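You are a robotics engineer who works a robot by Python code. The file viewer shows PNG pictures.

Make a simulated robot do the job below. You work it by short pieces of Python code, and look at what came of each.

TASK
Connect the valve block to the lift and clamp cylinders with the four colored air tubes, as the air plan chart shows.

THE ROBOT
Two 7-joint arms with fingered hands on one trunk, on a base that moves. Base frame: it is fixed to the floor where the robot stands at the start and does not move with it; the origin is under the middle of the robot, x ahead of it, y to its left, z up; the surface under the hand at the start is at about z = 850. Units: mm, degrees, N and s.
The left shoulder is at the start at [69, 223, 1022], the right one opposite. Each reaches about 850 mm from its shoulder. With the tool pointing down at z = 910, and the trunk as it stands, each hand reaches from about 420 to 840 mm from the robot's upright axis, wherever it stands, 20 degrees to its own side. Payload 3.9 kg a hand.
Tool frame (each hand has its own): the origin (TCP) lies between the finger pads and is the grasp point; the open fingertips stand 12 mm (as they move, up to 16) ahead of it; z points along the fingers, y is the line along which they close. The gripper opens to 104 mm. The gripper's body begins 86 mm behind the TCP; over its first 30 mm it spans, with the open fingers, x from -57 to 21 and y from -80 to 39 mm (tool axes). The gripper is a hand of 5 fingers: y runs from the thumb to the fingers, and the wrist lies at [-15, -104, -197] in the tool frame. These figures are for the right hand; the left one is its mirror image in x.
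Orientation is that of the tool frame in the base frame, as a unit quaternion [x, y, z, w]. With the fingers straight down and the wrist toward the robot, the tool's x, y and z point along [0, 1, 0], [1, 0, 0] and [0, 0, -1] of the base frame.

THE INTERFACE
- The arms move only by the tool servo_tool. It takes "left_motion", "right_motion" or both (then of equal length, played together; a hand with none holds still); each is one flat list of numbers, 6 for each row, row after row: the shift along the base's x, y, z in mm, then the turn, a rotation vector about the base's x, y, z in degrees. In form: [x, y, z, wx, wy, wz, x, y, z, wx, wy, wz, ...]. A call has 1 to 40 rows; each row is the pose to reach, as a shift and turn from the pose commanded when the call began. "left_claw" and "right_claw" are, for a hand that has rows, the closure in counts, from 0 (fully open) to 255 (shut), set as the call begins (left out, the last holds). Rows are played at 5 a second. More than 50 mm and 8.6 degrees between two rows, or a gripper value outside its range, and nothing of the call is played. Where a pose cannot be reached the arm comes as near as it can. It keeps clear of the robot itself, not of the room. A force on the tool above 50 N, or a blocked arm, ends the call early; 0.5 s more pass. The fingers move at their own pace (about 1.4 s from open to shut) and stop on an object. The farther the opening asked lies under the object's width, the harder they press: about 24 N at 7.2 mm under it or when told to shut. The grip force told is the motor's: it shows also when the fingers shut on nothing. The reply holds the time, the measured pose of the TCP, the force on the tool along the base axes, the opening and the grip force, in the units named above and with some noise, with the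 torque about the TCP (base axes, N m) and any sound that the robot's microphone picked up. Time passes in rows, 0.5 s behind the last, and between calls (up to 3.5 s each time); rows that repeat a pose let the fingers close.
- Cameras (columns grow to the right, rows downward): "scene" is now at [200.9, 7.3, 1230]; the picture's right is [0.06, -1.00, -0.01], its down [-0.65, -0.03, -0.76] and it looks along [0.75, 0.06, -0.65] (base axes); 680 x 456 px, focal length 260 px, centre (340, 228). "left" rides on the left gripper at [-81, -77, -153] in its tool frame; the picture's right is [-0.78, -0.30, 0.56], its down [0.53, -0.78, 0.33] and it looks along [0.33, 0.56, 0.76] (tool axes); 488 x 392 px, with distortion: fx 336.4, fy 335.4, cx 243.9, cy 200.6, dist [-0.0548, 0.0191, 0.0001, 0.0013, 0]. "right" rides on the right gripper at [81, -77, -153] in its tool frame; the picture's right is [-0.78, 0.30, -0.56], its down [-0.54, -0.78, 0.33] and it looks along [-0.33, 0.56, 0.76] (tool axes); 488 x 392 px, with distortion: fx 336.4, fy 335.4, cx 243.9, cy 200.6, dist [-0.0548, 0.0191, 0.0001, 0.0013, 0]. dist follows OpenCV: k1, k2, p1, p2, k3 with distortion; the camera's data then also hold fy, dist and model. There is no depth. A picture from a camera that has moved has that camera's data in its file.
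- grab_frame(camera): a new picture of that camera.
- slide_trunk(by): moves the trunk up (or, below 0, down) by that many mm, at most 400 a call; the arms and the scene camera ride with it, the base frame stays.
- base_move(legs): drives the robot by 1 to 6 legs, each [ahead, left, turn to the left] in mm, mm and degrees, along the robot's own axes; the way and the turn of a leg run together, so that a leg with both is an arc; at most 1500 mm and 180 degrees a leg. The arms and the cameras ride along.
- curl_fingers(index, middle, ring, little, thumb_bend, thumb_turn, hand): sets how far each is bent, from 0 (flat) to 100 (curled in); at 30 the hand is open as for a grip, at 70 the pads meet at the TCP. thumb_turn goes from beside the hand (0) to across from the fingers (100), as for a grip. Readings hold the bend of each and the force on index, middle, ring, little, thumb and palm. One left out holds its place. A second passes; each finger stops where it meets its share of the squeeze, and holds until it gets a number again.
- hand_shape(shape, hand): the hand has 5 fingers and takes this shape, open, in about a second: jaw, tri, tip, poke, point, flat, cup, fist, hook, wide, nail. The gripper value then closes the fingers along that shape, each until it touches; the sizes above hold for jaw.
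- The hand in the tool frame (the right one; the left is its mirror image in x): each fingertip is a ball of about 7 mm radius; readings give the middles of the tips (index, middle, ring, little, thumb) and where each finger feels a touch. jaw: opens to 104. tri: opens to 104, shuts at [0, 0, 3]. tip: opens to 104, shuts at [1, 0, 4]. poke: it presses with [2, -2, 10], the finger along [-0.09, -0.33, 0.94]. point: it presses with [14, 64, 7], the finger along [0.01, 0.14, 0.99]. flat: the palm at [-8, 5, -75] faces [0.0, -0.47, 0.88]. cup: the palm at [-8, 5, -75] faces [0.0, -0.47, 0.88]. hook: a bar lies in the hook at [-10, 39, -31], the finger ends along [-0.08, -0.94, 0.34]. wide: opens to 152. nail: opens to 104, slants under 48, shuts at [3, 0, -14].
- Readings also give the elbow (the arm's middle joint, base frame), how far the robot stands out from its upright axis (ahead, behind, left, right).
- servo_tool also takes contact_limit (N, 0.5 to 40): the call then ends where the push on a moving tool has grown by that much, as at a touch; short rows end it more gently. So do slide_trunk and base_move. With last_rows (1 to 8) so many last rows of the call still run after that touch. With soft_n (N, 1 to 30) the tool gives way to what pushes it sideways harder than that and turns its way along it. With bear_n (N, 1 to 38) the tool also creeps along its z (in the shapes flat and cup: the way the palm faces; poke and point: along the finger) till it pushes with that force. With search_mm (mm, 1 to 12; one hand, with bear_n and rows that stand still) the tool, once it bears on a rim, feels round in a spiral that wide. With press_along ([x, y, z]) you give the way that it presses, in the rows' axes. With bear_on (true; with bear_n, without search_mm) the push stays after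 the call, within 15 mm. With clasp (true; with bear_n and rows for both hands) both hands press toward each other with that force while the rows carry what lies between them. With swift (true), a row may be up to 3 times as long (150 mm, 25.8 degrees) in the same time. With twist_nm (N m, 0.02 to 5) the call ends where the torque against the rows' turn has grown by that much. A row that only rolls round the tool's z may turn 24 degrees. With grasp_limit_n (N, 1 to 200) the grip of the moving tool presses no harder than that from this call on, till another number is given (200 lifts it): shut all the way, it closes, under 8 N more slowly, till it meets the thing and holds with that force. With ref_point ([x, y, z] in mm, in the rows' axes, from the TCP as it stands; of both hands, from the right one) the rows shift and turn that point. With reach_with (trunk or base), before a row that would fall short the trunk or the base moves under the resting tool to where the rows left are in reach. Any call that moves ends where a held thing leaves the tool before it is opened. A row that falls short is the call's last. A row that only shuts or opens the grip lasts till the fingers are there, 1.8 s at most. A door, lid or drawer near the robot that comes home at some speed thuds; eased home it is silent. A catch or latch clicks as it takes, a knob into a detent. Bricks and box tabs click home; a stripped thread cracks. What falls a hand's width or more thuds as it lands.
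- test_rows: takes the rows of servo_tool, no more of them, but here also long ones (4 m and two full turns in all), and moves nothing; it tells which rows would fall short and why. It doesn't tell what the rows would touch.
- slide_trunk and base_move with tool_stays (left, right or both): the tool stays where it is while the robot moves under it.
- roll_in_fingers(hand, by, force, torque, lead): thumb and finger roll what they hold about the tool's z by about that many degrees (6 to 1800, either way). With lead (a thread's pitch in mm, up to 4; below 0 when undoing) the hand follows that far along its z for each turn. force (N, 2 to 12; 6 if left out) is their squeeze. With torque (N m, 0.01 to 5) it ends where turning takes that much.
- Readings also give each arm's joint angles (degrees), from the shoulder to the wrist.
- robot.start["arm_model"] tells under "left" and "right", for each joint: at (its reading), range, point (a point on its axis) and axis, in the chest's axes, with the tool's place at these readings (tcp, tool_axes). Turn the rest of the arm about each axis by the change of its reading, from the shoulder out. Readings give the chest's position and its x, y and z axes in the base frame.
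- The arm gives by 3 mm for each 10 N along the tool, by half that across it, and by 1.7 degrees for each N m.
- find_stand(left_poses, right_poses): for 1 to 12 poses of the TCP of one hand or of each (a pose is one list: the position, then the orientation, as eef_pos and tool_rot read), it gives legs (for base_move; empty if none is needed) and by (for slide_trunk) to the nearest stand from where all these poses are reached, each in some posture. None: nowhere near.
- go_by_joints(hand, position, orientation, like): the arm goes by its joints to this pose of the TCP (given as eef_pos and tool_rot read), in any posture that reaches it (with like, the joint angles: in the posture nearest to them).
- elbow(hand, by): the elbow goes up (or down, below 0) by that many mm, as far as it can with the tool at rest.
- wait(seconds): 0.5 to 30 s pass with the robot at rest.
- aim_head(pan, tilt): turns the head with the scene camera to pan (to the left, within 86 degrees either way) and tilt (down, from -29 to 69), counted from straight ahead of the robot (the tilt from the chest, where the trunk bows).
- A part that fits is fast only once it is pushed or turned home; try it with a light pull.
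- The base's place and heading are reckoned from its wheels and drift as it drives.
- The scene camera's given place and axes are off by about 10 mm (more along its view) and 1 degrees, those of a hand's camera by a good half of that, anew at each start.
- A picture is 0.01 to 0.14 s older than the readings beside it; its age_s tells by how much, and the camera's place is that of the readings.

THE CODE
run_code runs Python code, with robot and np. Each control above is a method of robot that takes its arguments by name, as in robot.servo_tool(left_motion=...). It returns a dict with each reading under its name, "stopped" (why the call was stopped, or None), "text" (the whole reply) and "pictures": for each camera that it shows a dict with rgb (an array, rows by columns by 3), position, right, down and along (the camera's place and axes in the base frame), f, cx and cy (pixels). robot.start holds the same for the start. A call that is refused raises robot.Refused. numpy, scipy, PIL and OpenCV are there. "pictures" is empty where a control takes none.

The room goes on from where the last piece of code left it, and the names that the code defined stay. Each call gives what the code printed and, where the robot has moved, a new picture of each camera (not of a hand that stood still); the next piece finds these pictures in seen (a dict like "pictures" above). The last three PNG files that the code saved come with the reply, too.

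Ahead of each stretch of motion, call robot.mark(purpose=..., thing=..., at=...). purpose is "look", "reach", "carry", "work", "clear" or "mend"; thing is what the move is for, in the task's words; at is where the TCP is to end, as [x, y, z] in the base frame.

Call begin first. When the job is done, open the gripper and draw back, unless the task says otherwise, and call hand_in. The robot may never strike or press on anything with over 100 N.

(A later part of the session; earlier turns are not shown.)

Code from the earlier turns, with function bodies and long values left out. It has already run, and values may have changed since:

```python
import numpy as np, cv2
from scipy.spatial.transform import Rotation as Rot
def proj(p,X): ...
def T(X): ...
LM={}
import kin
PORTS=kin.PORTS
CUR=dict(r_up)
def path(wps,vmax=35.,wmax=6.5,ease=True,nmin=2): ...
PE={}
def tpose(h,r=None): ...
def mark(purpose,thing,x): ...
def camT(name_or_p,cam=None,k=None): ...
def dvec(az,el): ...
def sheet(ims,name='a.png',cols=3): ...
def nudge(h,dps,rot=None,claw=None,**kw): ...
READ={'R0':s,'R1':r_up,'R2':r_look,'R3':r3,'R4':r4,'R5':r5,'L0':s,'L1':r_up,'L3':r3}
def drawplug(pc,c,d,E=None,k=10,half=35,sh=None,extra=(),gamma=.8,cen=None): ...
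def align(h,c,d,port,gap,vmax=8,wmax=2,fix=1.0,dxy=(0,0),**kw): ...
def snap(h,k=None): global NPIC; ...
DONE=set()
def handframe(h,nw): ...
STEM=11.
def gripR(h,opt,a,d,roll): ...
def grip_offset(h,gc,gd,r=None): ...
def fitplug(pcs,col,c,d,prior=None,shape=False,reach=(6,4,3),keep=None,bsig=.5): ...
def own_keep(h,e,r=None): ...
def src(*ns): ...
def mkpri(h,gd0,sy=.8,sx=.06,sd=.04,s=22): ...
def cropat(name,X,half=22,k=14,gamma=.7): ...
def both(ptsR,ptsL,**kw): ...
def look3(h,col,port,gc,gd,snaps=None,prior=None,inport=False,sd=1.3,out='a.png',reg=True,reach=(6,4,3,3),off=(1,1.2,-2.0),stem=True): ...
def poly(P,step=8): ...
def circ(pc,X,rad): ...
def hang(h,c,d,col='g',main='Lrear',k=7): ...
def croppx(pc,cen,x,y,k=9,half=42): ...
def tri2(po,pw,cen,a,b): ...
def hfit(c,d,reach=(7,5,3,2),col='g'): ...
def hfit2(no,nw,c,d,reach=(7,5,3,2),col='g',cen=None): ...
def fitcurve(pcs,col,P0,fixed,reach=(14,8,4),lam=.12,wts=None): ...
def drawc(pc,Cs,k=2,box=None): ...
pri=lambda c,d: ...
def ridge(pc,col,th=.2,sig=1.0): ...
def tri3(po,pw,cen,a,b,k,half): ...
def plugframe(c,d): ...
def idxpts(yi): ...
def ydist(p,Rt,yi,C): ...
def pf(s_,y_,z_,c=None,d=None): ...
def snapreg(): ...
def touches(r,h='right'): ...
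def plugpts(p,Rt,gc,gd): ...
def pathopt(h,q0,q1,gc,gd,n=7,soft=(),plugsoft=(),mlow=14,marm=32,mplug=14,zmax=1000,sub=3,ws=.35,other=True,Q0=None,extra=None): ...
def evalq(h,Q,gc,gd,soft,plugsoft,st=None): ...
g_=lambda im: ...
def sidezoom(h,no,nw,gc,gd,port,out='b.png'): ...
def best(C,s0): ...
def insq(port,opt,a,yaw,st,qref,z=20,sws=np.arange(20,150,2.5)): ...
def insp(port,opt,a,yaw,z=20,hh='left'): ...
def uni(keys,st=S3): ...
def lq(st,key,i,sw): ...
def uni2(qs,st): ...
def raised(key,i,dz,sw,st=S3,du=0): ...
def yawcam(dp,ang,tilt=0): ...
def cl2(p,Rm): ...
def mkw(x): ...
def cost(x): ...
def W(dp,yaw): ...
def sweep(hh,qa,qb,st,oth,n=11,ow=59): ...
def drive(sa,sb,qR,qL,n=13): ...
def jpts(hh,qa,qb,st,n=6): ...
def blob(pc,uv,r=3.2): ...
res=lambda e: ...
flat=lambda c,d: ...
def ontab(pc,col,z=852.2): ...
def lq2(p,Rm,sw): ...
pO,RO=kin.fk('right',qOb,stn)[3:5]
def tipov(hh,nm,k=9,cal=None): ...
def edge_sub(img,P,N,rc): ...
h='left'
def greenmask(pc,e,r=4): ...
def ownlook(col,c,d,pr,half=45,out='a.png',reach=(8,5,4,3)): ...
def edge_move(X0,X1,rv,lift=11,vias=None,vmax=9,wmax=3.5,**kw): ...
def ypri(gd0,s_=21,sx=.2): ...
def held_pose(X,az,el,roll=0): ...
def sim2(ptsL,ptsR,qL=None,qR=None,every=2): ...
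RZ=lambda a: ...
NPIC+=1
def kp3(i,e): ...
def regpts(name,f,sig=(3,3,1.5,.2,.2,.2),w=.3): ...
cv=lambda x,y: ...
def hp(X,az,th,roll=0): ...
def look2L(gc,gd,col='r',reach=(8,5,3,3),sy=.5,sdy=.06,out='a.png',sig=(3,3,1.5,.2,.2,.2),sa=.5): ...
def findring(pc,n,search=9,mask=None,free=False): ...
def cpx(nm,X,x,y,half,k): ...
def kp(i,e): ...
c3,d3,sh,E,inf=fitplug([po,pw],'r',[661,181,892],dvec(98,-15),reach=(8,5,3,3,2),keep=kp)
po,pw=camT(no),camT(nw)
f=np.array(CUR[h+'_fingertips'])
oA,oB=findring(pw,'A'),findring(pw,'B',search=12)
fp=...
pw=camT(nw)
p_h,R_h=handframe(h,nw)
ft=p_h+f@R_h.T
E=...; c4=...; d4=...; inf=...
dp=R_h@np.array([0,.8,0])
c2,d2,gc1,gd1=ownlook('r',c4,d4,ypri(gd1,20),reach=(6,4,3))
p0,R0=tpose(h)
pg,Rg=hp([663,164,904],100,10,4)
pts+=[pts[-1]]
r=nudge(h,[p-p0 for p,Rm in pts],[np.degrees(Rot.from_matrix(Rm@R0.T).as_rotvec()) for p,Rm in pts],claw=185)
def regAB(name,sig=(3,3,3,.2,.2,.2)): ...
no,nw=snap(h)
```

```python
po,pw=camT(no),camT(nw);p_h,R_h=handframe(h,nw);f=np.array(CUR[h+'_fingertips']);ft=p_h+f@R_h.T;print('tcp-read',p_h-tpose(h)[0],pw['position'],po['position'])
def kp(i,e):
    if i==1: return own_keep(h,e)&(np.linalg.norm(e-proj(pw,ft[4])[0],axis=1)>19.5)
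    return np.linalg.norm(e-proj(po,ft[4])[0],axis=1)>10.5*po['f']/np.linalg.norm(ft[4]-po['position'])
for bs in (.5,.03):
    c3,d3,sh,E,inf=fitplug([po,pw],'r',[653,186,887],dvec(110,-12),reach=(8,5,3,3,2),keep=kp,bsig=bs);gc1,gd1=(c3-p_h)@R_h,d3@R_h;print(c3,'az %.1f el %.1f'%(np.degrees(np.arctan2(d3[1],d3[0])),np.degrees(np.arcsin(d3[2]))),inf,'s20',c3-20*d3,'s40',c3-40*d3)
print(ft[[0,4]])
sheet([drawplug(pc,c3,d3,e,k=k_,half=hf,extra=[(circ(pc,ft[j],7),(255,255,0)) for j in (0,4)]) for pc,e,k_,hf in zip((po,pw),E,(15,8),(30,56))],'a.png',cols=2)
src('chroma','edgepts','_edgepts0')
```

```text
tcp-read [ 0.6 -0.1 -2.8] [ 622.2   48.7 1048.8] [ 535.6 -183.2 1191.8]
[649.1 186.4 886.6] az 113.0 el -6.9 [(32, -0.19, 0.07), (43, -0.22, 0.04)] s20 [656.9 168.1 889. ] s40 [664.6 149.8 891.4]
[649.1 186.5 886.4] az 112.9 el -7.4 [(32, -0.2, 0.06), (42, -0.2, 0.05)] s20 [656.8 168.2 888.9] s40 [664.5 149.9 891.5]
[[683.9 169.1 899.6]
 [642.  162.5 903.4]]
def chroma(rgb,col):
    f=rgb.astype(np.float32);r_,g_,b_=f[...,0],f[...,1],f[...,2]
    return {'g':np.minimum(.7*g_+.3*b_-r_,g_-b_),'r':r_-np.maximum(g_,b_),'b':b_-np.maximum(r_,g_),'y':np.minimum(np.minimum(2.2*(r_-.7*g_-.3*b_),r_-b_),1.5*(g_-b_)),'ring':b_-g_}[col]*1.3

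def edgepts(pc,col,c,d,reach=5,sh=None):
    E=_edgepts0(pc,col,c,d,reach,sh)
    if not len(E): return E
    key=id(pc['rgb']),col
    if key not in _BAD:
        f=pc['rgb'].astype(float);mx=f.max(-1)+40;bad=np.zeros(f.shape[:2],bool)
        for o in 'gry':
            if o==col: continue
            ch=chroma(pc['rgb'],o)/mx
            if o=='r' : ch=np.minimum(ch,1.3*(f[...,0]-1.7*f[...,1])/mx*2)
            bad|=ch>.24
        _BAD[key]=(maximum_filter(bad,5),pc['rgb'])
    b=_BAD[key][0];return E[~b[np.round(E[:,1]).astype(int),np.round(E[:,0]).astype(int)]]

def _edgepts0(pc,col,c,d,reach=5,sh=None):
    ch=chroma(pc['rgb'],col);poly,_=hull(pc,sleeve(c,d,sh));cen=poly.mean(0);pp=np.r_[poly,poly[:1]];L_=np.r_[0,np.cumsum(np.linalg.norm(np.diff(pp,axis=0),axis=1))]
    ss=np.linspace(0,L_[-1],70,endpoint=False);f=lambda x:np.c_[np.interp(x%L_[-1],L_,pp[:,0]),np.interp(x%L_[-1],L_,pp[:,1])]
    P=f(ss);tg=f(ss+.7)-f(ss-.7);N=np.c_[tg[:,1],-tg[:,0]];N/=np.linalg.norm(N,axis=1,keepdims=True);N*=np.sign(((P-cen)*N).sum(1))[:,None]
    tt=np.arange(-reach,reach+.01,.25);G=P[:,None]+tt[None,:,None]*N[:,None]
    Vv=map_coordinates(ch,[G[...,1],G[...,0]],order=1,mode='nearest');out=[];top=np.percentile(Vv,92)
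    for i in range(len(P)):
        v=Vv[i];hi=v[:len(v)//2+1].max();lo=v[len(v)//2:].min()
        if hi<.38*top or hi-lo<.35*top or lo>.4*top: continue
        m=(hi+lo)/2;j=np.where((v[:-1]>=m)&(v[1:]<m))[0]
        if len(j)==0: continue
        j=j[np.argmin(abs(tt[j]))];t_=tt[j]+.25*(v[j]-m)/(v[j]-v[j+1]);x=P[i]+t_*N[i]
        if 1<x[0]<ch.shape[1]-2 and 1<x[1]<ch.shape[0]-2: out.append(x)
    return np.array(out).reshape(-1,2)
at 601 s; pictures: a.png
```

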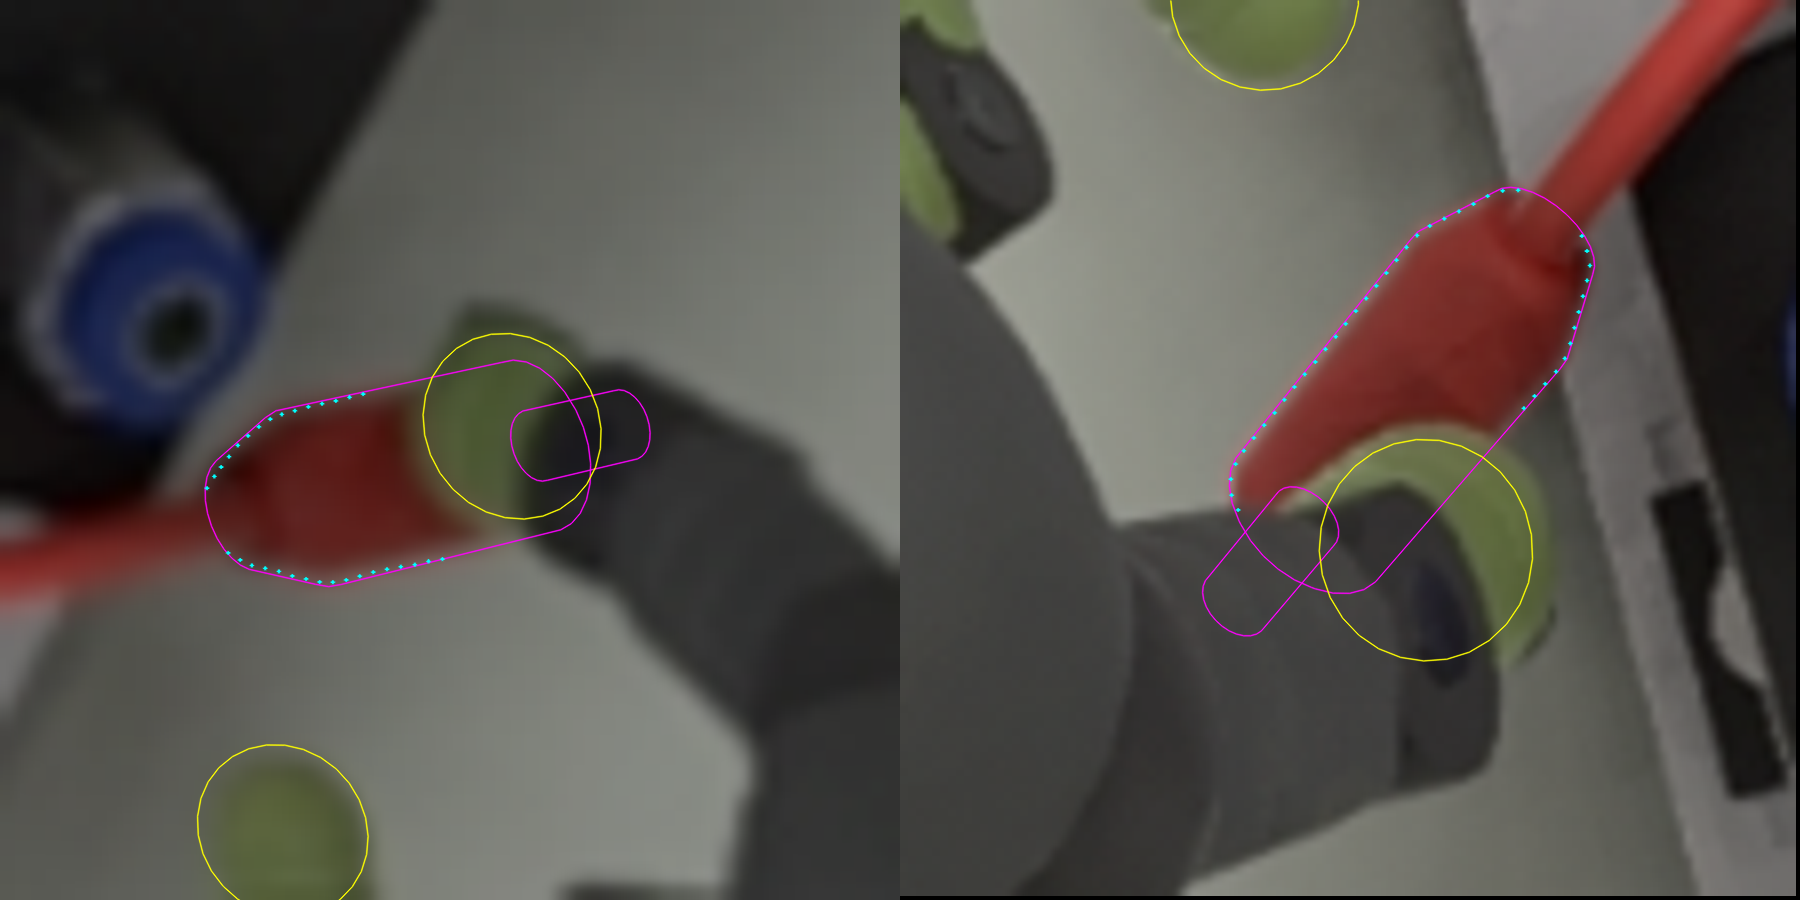

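```python
p0,R0=tpose(h);off=p_h-p0;X=c3-20*d3
pg,Rg=hp(X,108,22,4);pm,Rm_=hp(X+[0,0,8],106,18,4);pts=path([(p0,R0),(pm,Rm_),(pg,Rg)],4,3.5);pts+=[pts[-1]];sim2(pts,[tpose('right')],every=3)
r=nudge(h,[p-p0 for p,Rm in pts],[np.degrees(Rot.from_matrix(Rm@R0.T).as_rotvec()) for p,Rm in pts],claw=198,contact_limit=4);print(r['left_fingertips'][0],r['left_fingertips'][4],touches(r,h))
no_,nw_=no,nw;no,nw=snap(h);regAB(no,(2,2,1.5,.15,.15,.15));regAB(nw)
po,pw=camT(no),camT(nw);p_h,R_h=handframe(h,nw);f=np.array(CUR[h+'_fingertips']);ft=p_h+f@R_h.T;print('tcp-read',p_h-tpose(h)[0])
for pr in (lambda c,d:[((c-20*d)[2]-X[2])/.2,(d[2]-d3[2])/.03],None):
    c4,d4,sh,E,inf=fitplug([pw],'r',c3,d3,reach=(6,4,3,2),keep=lambda i,e:own_keep(h,e),prior=pr,bsig=.5 if pr else .03);gc1,gd1=(c4-p_h)@R_h,d4@R_h
    print(c4,'az %.1f el %.1f'%(np.degrees(np.arctan2(d4[1],d4[0])),np.degrees(np.arcsin(d4[2]))),inf,gc1,gd1.round(3).tolist(),'s20',gc1-20*gd1);grip_offset(h,gc1,gd1)
print(ft[[0,4]])
sheet([drawplug(pc,c3,d3,e,k=k_,half=hf,extra=[(circ(pc,ft[j],7),(255,255,0)) for j in (0,4)]) for pc,e,k_,hf in zip((po,pw),(None,E[0]),(15,8),(30,56))],'a.png',cols=2)
```

```text
L xyz q big low soft | R xyz q big gap
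[[ 662  166  907  -18   36   20  125   10  -97   42  110   38   56  635  -16 1180  113   -9 -111   85  -10   16   16   58   75]
 [ 657  168  902  -13   37   12  122    3 -105   45   91   30   31  635  -16 1180  113   -9 -111   85  -10   16   16   58   53]
 [ 657  167  895  -10   37    8  120   -1 -108   46   87   21   16  635  -16 1180  113   -9 -111   85  -10   16   16   58   50]
 [ 657  167  895  -10   37    8  120   -1 -108   46   87   21   16  635  -16 1180  113   -9 -111   85  -10   16   16   58   50]]
t 603.1 stopped: None | trunk [-383.0, 8.0] chest [ 129.2  -47.8 1268.6]
left T [657.8 165.2 893.8] F(t) [-0.3 -0.3  0.2] Tq [-0.03, -0.01, 0.01] w 22.6 gf 0.0 ff [0.0, 0.0, 0.0, 0.0, 0.0, 0.1] 
    q [-10.5, 37.3, 8.3, 120.3, -0.6, -108.0, 46.4] sw 46 clear 85
  >> left joints allow a turn about the tool's z of : [250.0, -160.0]
[0.8, 19.4, 4.5] [-0.1, -18.7, 3.3] []
o224 [0.17, 0.33, -0.26, -0.01, 0.02, 0.01] [[0.2, 0.0], [-0.1, -0.0]]
['A', 'B'] o224 [0.17, 0.33, -0.26, -0.01, 0.02, 0.01] [[0.2, 0.0], [-0.1, -0.0]]
w224 [0.3, 1.27, 2.23, -0.09, 0.01, -0.07] [[0.0, 0.1], [-0.0, -0.1]]
['A', 'B', 'hBL'] w224 [0.46, 1.11, 2.45, -0.19, -0.03, -0.04] [[-0.0, 0.0], [0.0, -0.0], [-0.0, 0.1]]
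tcp-read [ 1.   1.2 -1.2]
[648.9 187.3 887.1] az 113.4 el -5.4 [(49, -0.31, 0.08)] [19.2 -1.8 13.9] [0.883, -0.058, 0.465] s20 [ 1.5 -0.6  4.6]
outward of index -0.2, of thumb 0.5; pinch 21.4 behind the front
[648.9 191.6 884.2] az 115.4 el -2.3 [(51, -0.2, 0.05)] [21.9 -0.2 18. ] [0.904, -0.097, 0.417] s20 [3.8 1.7 9.7]
outward of index 3.5, of thumb 4.3; pinch 25.4 behind the front
[[675.9 175.1 887.4]
 [640.6 161.1 890.8]]
at 603 s; pictures: scene, left, a.png
```

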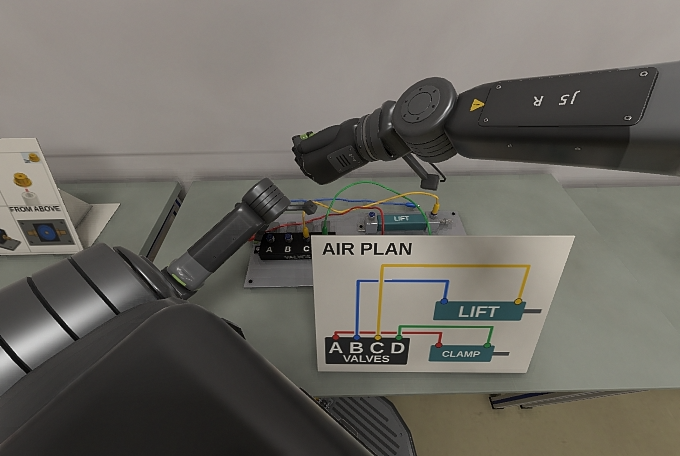

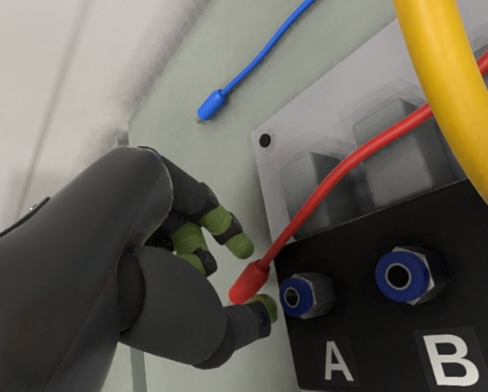

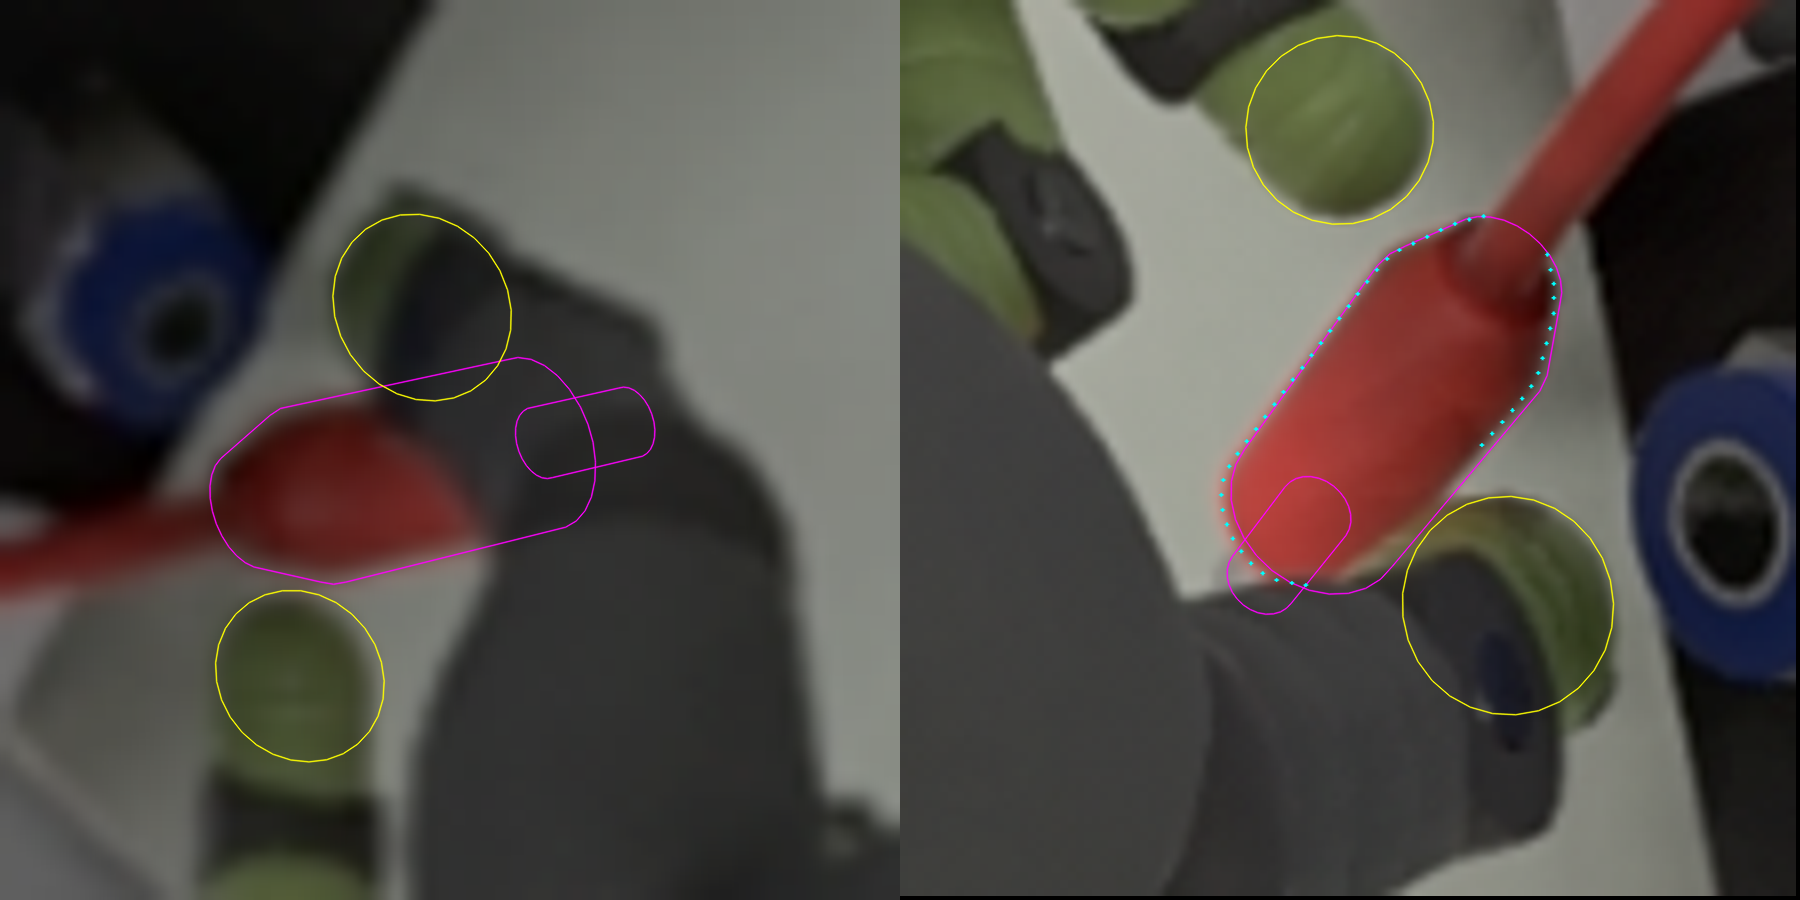

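```python
names=[no_,nw_,no,nw];pcs=[camT(n) for n in names];fts=[]
for n in (nw_,nw):
    pp_,RR_=handframe(h,n);fts.append(pp_+np.array(READ[n][h+'_fingertips'])@RR_.T)
def kp4(i,e):
    pc=pcs[i];ft_=fts[i//2]
    if i%2: return own_keep(h,e,READ[names[i]])&(np.linalg.norm(e-proj(pc,ft_[4])[0],axis=1)>19.5)
    ok=np.linalg.norm(e-proj(pc,ft_[4])[0],axis=1)>10.5*pc['f']/np.linalg.norm(ft_[4]-pc['position'])
    if i==2: ok&=(e[:,0]<proj(pc,c3-22*d3)[0][0])|((e[:,1]>proj(pc,c3-13*d3)[0][1]+4)&(e[:,0]<proj(pc,c3-9*d3)[0][0]))
    return ok
for sel in ([0,1,2,3],[1,3],[2,3],[0,3]):
    c5,d5,sh,E,inf=fitplug([pcs[i] for i in sel],'r',c3,d3,reach=(4,3,2),keep=lambda i,e:kp4(sel[i],e));g5,e5=(c5-p_h)@R_h,d5@R_h
    print(sel,c5,'az %.1f el %.1f'%(np.degrees(np.arctan2(d5[1],d5[0])),np.degrees(np.arcsin(d5[2]))),inf,'s20',g5-20*e5);grip_offset(h,g5,e5)
```

```text
[0, 1, 2, 3] [648.7 185.7 888.1] az 113.9 el -4.9 [(31, -0.23, 0.12), (42, -0.32, 0.07), (31, -0.33, 0.05), (48, -0.27, 0.09)] s20 [ 0.5 -1.3  3.3]
outward of index -0.9, of thumb -0.2; pinch 19.9 behind the front
[1, 3] [648.7 184.6 889. ] az 113.3 el -5.8 [(43, -0.36, 0.06), (50, -0.38, 0.09)] s20 [-0.  -1.9  1.8]
outward of index -1.9, of thumb -1.3; pinch 18.8 behind the front
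[2, 3] [648.8 187.6 887. ] az 114.4 el -3.9 [(29, -0.28, 0.06), (51, -0.31, 0.06)] s20 [ 1.6 -0.3  5.2]
outward of index 0.4, of thumb 1.1; pinch 21.7 behind the front
[0, 3] [648.8 188.6 886.3] az 114.7 el -3.5 [(30, -0.17, 0.06), (51, -0.28, 0.06)] s20 [2.1 0.3 6.4]
outward of index 1.2, of thumb 1.9; pinch 22.7 behind the front
at 603 s; pictures: none, as the robot has not moved
```

```python
nrm=np.array([-.47,0,.88]);dp=R_h@(nrm*1.0+[0,-.3,0]);print(dp)
r=nudge(h,[dp]*6,claw=255,grasp_limit_n=7);print(r['left_fingertips'][0],r['left_fingertips'][4],touches(r,h),r['left_bend'])
c2,d2,gc1,gd1=ownlook('r',c5,d5,ypri(e5,20),reach=(6,4,3))
```

```text
[-0.3 -0.2 -1. ]
t 604.7 stopped: None | trunk [-383.0, 8.0] chest [ 129.2  -47.7 1268.6]
left T [658.3 165.8 894.2] F(t) [ 0.8  0.1 -0.5] Tq [-0.03, 0.0, 0.0] w 10.0 gf 6.6 ff [6.1, 0.0, 0.0, 0.0, 5.9, 0.0] 
    q [-10.6, 37.3, 8.4, 120.3, -0.5, -107.9, 46.4] sw 46 clear 85
  >> left_mean force : [0.2, 0.01, 0.11]
  >> left_touch : [[-1.9, 6.5, 4.2], None, None, None, [-0.3, -6.9, 4.4]]
  >> right_mean force : [-0.09, -0.14, 0.13]
  >> left joints allow a turn about the tool's z of : [250.0, -170.0]
[-1.1, 11.3, 4.1] [0.0, -12.4, 3.5] [[[-1.9, 6.5, 4.2], None, None, None, [-0.3, -6.9, 4.4]]] [66.0, 97.0, 100.0, 100.0, 66.0, 100.0]
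front [652.6 186.8 887.6] az 110.0 el -6.9 [(26, -0.2, 0.05)] in hand [18.4  0.  15.5] [0.875, -0.002, 0.484] a 28.9
outward of index 0.6, of thumb 1.6; pinch 22.3 behind the front
tips [670.9 169.5 890.2] [648.4 162.4 892.7]
at 605 s; pictures: scene, left, a.png
```

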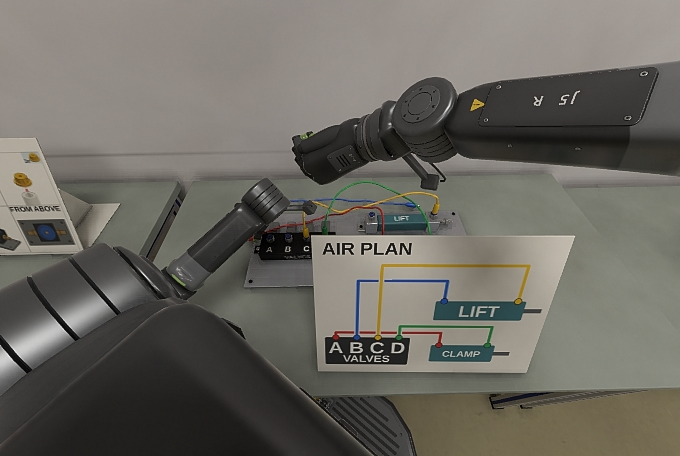

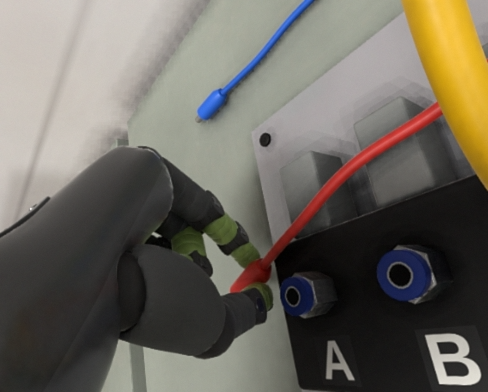

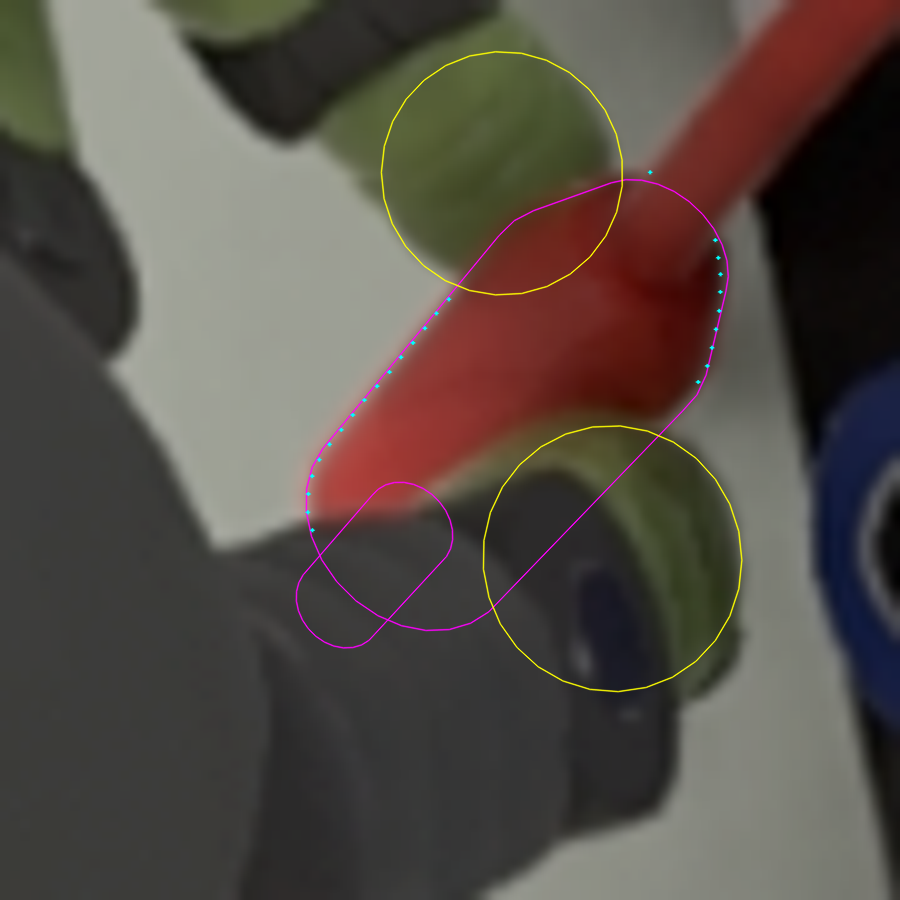

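```python
gc=np.array([18.2,-.2,15.2]);gd=np.array([.875,0,.484]);gd/=np.linalg.norm(gd);pin=gc-22*gd;p0,R0=tpose(h);pr0,Rr0=tpose('right');off=np.array([.7,.5,-2.])
def held_pose(X,az,el,roll=0):
    Rm=gripR(h,'b',np.degrees(np.arctan2(gd[2],gd[0])),dvec(az,el),roll);return np.array(X,float)-off-Rm@pin,Rm
Ri=kin.insR(h,gd,282);pH=np.array(PORTS['A'])+[0,0,STEM+10]-Ri@gc-off
ptsL=path([(p0,R0),held_pose([658,166,915],108,-17,3),held_pose([654,152,943],106,-45,1),held_pose([647,131,953],103,-75,0),(pH,Ri)],12,6.5);ptsL+=[ptsL[-1]]
ptsR=[(pr0,Rr0)]*4+path([(pr0,Rr0),(pO+[2,-22,40],RZ(-1)@RO),(pO+[2,0,4],RO)],13,3);print(len(ptsL),len(ptsR))
sim2(ptsL,ptsR);print(np.array([p+off+Rm@(gc+STEM*gd) for p,Rm in ptsL]).round()[::2].tolist())
mark('carry','red tube plug to port A',pH-[0,0,20])
r=both(ptsR,ptsL,grasp_limit_n=11.5);print(r['left_fingertips'][0],r['left_fingertips'][4],touches(r,h))
gc1,gd1,c5,d5=look3(h,'r','A',gc,gd,reach=(9,6,4,3),prior=mkpri(h,gd,1.2,.3,.1,22),off=off);print('a',np.degrees(np.arctan2(gd1[2],gd1[0])))
```

```text
17 15
L xyz q big low soft | R xyz q big gap
[[ 658  166  899  -11   37   10  121    1 -107   46   88   26   22  635  -16 1180  113   -9 -111   84  -10   16   16   58   49]
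 [ 658  166  920  -15   36   18  126    6 -103   45   98   49   59  635  -16 1180  113   -9 -111   84  -10   16   16   58   59]
 [ 656  163  936  -19   31   30  130   15  -96   44  117   66  101  636  -11 1179  112   -9 -110   84  -10   16   16   56   60]
 [ 654  156  947  -23   25   39  132   24  -87   42  120   72  114  638    9 1171  109  -11 -109   82  -11   15   14   49   41]
 [ 651  149  952  -25   19   46  132   35  -78   39  133   73  110  639   29 1159  104  -13 -107   80  -12   14   11   42   42]
 [ 648  141  956  -26   14   51  129   47  -70   34  151   69  104  639   47 1144   99  -15 -106   78  -13   14    8   39   54]
 [ 645  133  957  -26    9   54  125   61  -64   27  172   61  100  639   59 1124   96  -17 -107   76  -14   14    7   41   73]
 [ 642  128  954  -25    6   56  120   73  -61   19  192   49   96  639   64 1113   94  -17 -107   75  -15   14    6   39   93]
 [ 642  127  953  -25    5   56  118   75  -60   17  196   46   95  639   64 1113   94  -17 -107   75  -15   14    6   39   98]
 [ 642  127  953  -25    5   56  118   75  -60   17  196   46   95  639   64 1113   94  -17 -107   75  -15   14    6   39   98]]
[[647.0, 197.0, 888.0], [648.0, 196.0, 904.0], [648.0, 190.0, 913.0], [648.0, 179.0, 919.0], [647.0, 166.0, 920.0], [646.0, 151.0, 921.0], [645.0, 137.0, 921.0], [644.0, 125.0, 918.0], [643.0, 123.0, 917.0]]
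t 608.6 stopped: None | trunk [-383.0, 8.0] chest [ 129.6  -46.3 1268.2]
left T [641.5 126.1 954.5] F(t) [-0.6  0.3  0.3] Tq [0.03, 0.02, -0.01] w 8.0 gf 11.3 ff [10.0, 0.0, 0.1, 0.0, 10.3, 0.1] 
    q [-36.8, 12.9, 48.8, 119.2, 80.8, -45.6, 21.6] sw 48 clear 116
right T [ 638.9   63.3 1111.9] F(t) [1.9 0.1 0. ] Tq [-0.01, 0.01, -0.01] w 27.2 gf 0.0 ff [0.0, 0.0, 0.0, 0.0, 0.1, 0.0] 
    q [90.3, -16.2, -102.9, 76.1, -38.0, 14.7, 24.7] sw 101 clear 38
  >> left_touch : [[-1.8, 7.3, 5.8], None, None, None, [-2.2, -5.4, 4.0]]
  >> left joints allow a turn about the tool's z of : [190.0, -190.0]
  >> right joints allow a turn about the tool's z of : [70.0, -20.0]
[-0.9, 10.6, 3.9] [-1.5, -10.7, 2.8] [[[-1.8, 7.3, 5.8], None, None, None, [-2.2, -5.4, 4.0]]]
o226 pe [0.21, 0.82, 0.22, -0.02, 0.03, -0.02] {'A': [-0.0, -0.0], 'B': [0.0, 0.3]}
w226 pe [-1.17, 2.05, -0.08, -0.06, -0.04, 0.02] {'B': [-0.1, 0.1]}
!! main port not found in w226
in hand [17.8 -1.7 12.8] [0.919, -0.087, 0.385] n 38 22 shrink [-0.3 -0.2] dl [ 0.9 -0.1 -0.6] tcp-read [ 0.5  0.4 -1.6] 
front [640.9 123.6 931.2] dir [-0.11, 0.085, -0.99] tilt 8.0 tip - port [-3.7  1.9 13.4]
outward of index 1.0, of thumb 1.8; pinch 21.2 behind the front
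stem sides [-3.2  2.9] width 6.1 mid -0.15 along n [ 0.9 -0.4 -0.1] | end -1.20 along [-0.3 -0.5 -0.8]
a 22.732301328415804
at 609 s; pictures: scene, right, left, a.png
```

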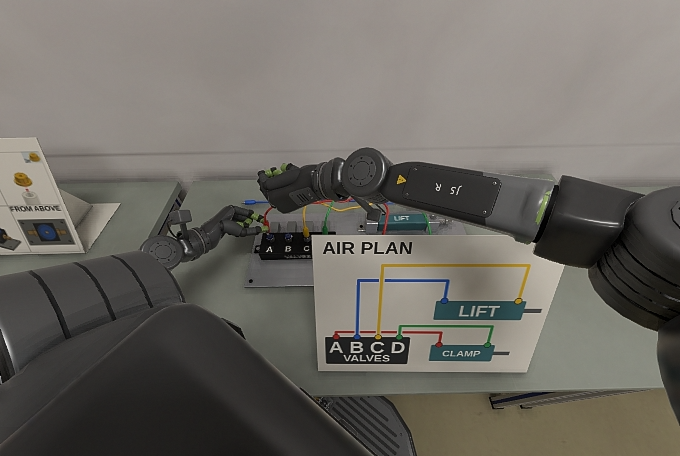

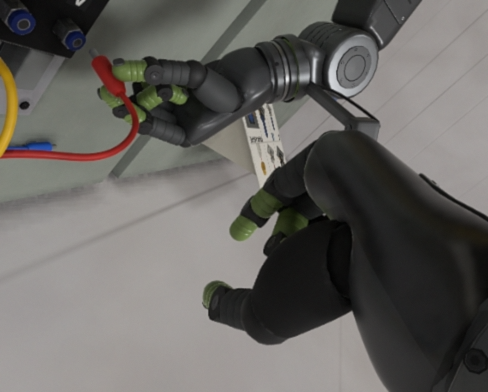

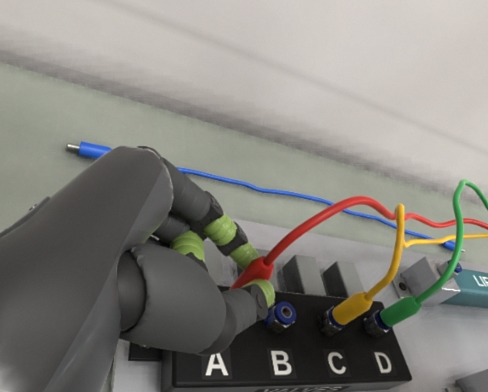

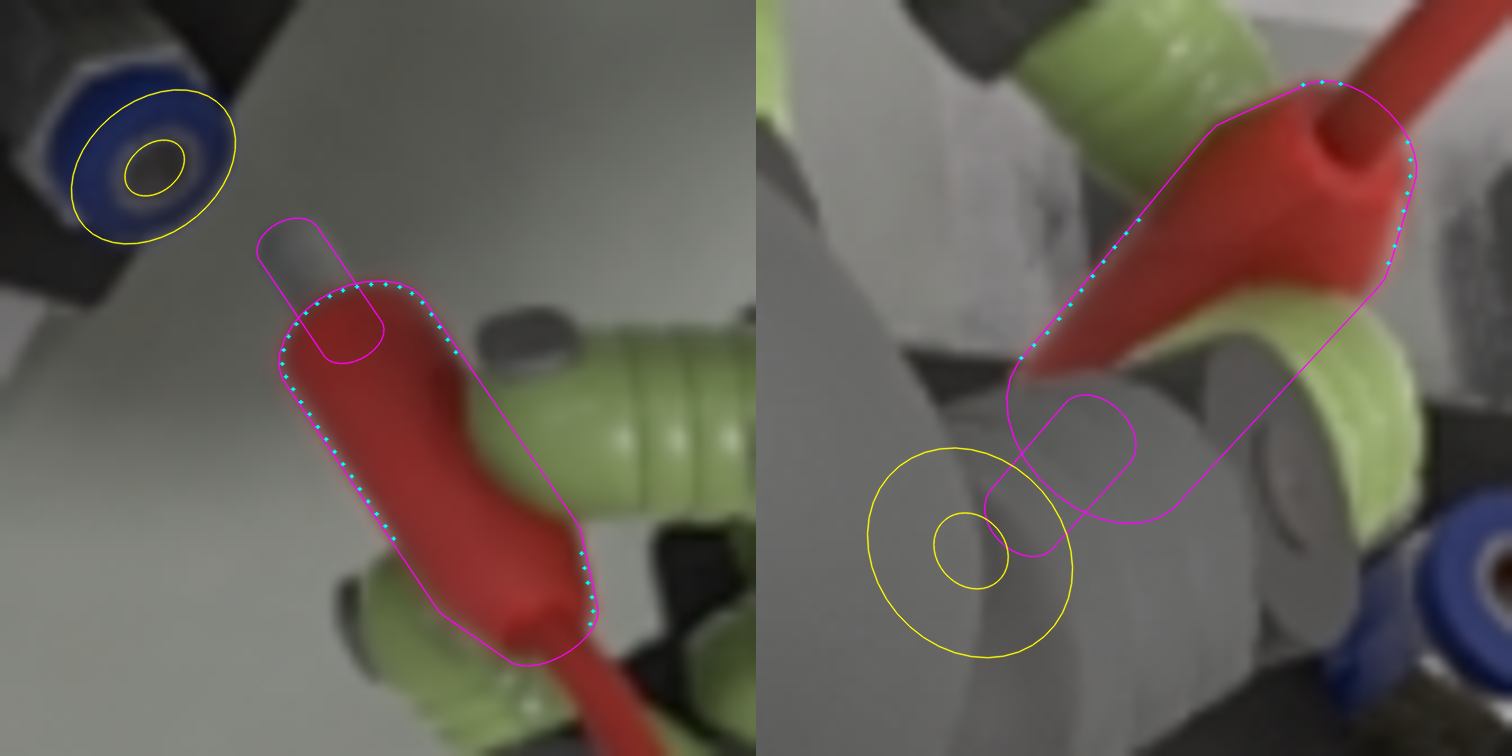

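```python
cN,dN=align(h,c5,d5,'A',2.5,vmax=5,wmax=2.5,fix=.9);print(touches(CUR,h),CUR['left_fingertips'][0],CUR['left_fingertips'][4])
sn=snap(h);gc2,gd2,c6,d6=look3(h,'r','A',gc1,gd1,snaps=sn,reach=(5,3,3),prior=mkpri(h,gd1,1.2,.15,.08,21),off=(.5,.4,-1.6));print('a',np.degrees(np.arctan2(gd2[2],gd2[0])))
sheet([cropat(sn[0],np.array(PORTS['A']),half=22,k=22,gamma=.5)],'b.png',cols=1)
```

```text
t 609.6 stopped: None | trunk [-383.0, 8.0] chest [ 129.5  -46.2 1268.3]
left T [641.5 128.1 943.8] F(t) [-0.2  0.1  0. ] Tq [0.0, -0.01, 0.0] w 8.2 gf 11.1 ff [9.6, 0.0, 0.0, 0.0, 10.0, 0.1] 
    q [-36.4, 10.6, 47.1, 113.5, 95.2, -41.0, 4.4] sw 49 clear 100
  >> left_touch : [[-1.3, 7.7, 4.7], None, None, None, [-1.1, -6.0, 4.7]]
  >> left joints allow a turn about the tool's z of : [170.0, -160.0]
[[[-1.3, 7.7, 4.7], None, None, None, [-1.1, -6.0, 4.7]]] [-0.9, 10.6, 3.9] [-1.0, -11.8, 3.1]
o227 pe [0.35, 0.95, 0.16, -0.04, 0.03, -0.01] {'A': [0.0, -0.0], 'B': [-0.0, 0.1]}
w227 pe [-1.48, 1.43, -0.05, -0.05, -0.04, 0.02] {'B': [-0.1, 0.1]}
!! main port not found in w227
in hand [18.2 -1.6 12.7] [0.923, -0.08, 0.376] n 38 24 shrink [-0.3 -0.2] dl [ 1.2  0.  -0.3] tcp-read [ 1.1 -0.6 -2.2] 
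front [643.6 123.1 919.8] dir [-0.004, 0.021, -1.0] tilt 1.2 tip - port [0.2 0.7 1.9]
outward of index 1.1, of thumb 1.8; pinch 21.2 behind the front
stem sides [-5.4  3.4] width 8.8 mid -1.00 along n [ 0.9 -0.4 -0. ] | end 0.10 along [-0.2 -0.5 -0.8]
a 22.173994924038524
at 610 s; pictures: scene, left, a.png, b.png
```

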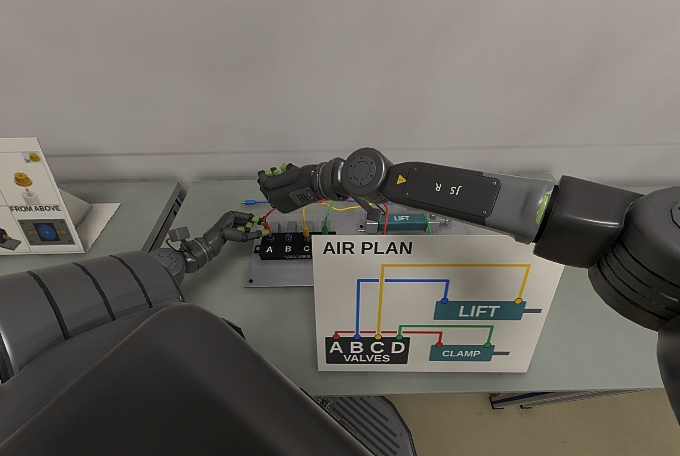

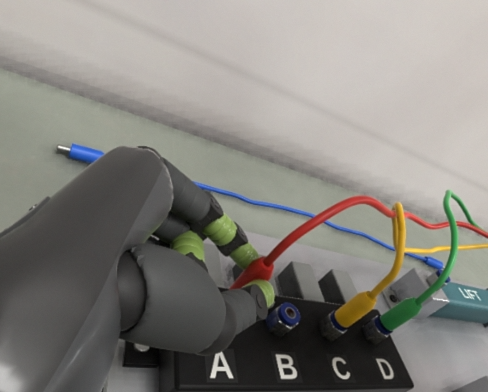

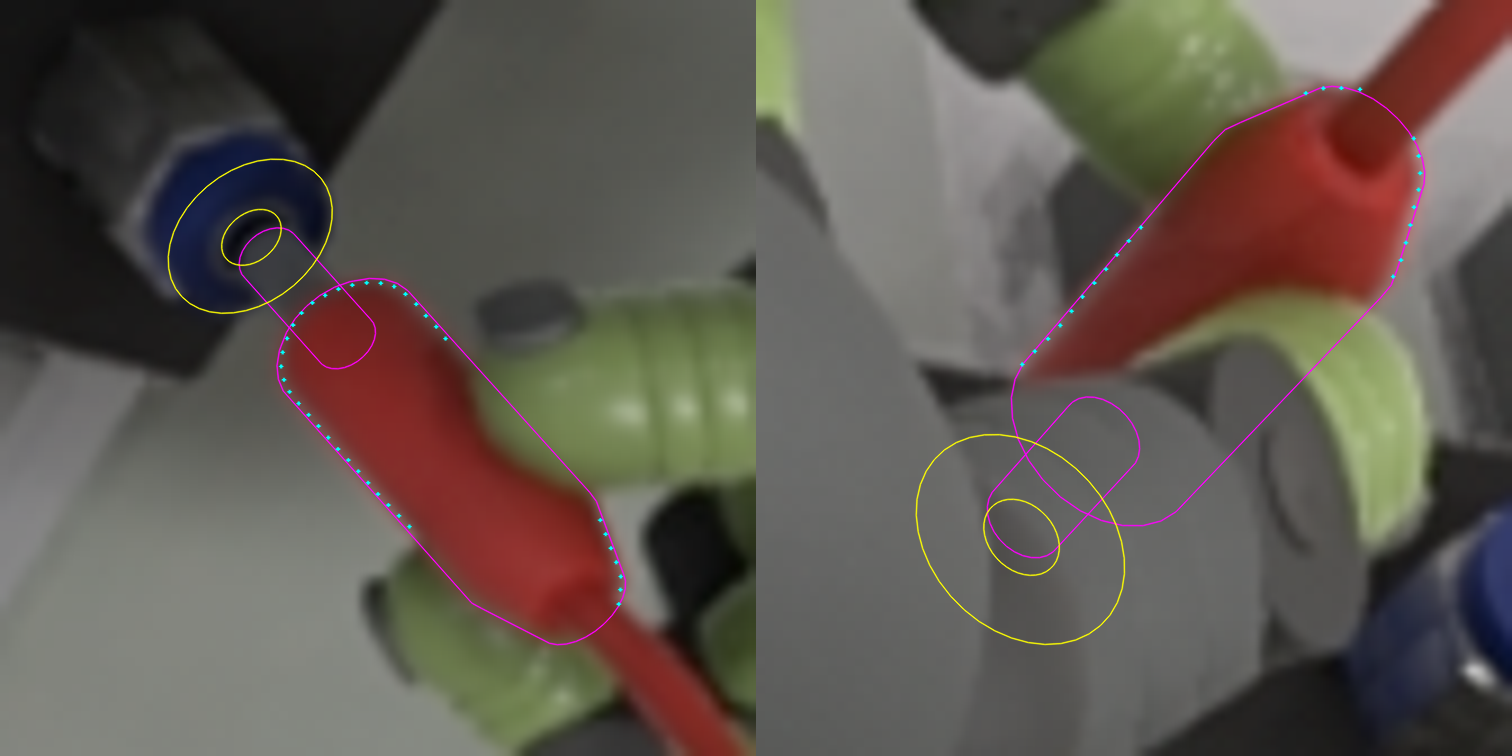

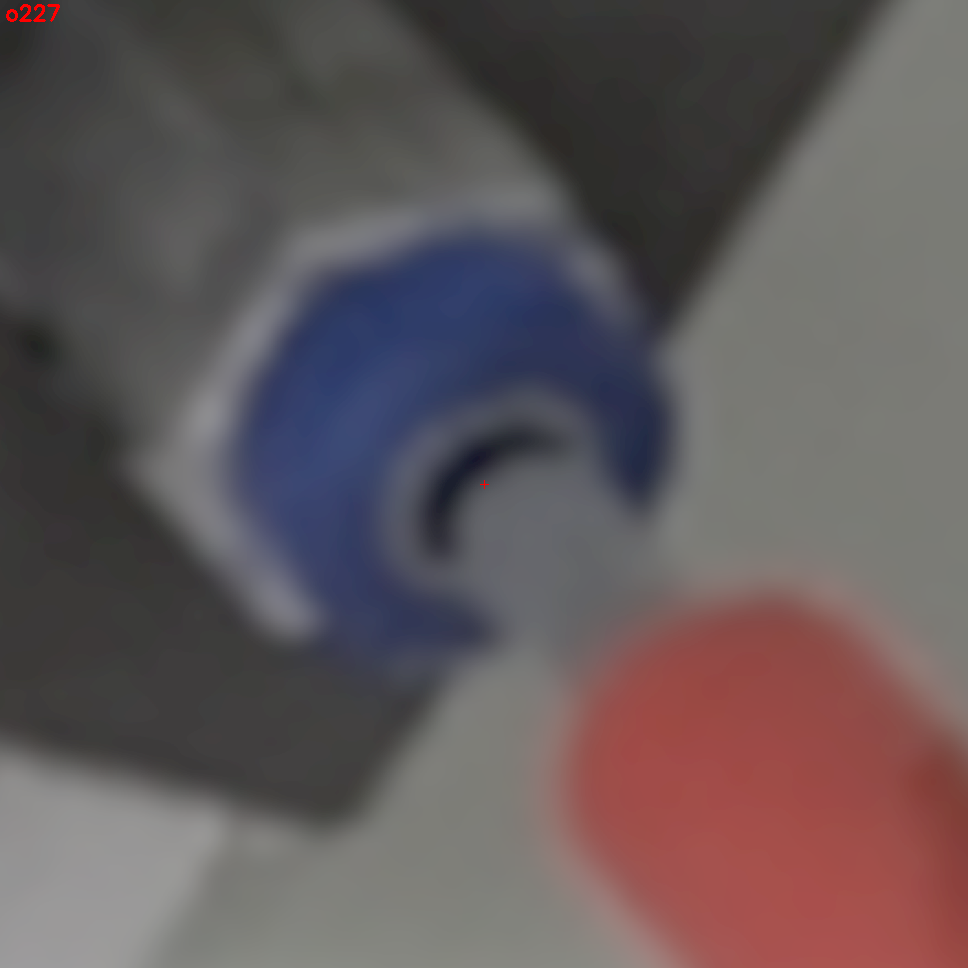

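```python
mark('work','red tube plug into port A',np.array(PORTS['A'])+[0,0,22])
dl=np.array([-.2,-.5,0]);rows_=[dl+[0,0,-1]]+[dl+[0,0,-z] for z in (2.2,3.5,5,6.5,8,9.5,11,12,12)]
r=nudge(h,rows_,contact_limit=5);print(touches(r,h),r.get('heard'),r['left_fingertips'][0],r['left_fingertips'][4])
sn=snap(h);gc3,gd3,c7,d7=look3(h,'r','A',gc2,gd2,snaps=sn,reach=(5,3,3),prior=mkpri(h,gd2,1.2,.15,.08,21),off=(.8,0,-2),stem=False)
sheet([cropat(sn[0],np.array(PORTS['A']),half=22,k=22,gamma=.5)],'b.png',cols=1)
```

```text
t 611.7 stopped: stopped in row 8 (left hand): the force on the tool changed by as much as was asked; the commanded pose now lies on the row's line, as far along as the tool got | trunk [-383.0, 8.0] chest [ 129.6  -46.2 1268.7]
left T [640.6 127.5 936.1] F(t) [ 0.2  0.1 -0.6] Tq [-0.02, 0.03, -0.01] w 7.9 gf 11.2 ff [9.6, 0.0, 0.0, 0.0, 9.7, 0.0] 
    q [-37.8, 11.9, 45.3, 112.3, 97.9, -38.5, 2.1] sw 52 clear 93
  >> left_touch : [[-0.4, 7.0, 5.4], None, None, None, [-1.2, -7.6, 4.3]]
  >> left joints allow a turn about the tool's z of : [170.0, -200.0]
  >> stopped in row 8 (left hand) : the force on the tool changed by as much as was asked; the commanded pose now lies on the row's line, as far along as the tool got
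[[[-0.4, 7.0, 5.4], None, None, None, [-1.2, -7.6, 4.3]]] None [-0.9, 10.6, 3.9] [-1.0, -11.8, 3.1]
o228 pe [0.3, 0.98, 0.11, -0.04, 0.03, -0.01] {'A': [0.0, 0.0], 'B': [-0.1, 0.1]}
w228 pe [-2.24, 1.76, -0.04, -0.05, -0.05, 0.02] {'B': [-0.1, 0.1]}
!! main port not found in w228
in hand [18.3 -1.4 12.9] [0.923, -0.057, 0.381] n 39 24 shrink [-0.3 -0.2] dl [ 1.1 -0.7 -0.7] tcp-read [ 1.9  0.3 -1.6] 
front [643.7 123.4 912.6] dir [0.017, 0.02, -1.0] tilt 1.5 tip - port [ 0.5  1.  -5.3]
outward of index 1.0, of thumb 1.7; pinch 21.4 behind the front
at 612 s; pictures: scene, left, a.png, b.png
```

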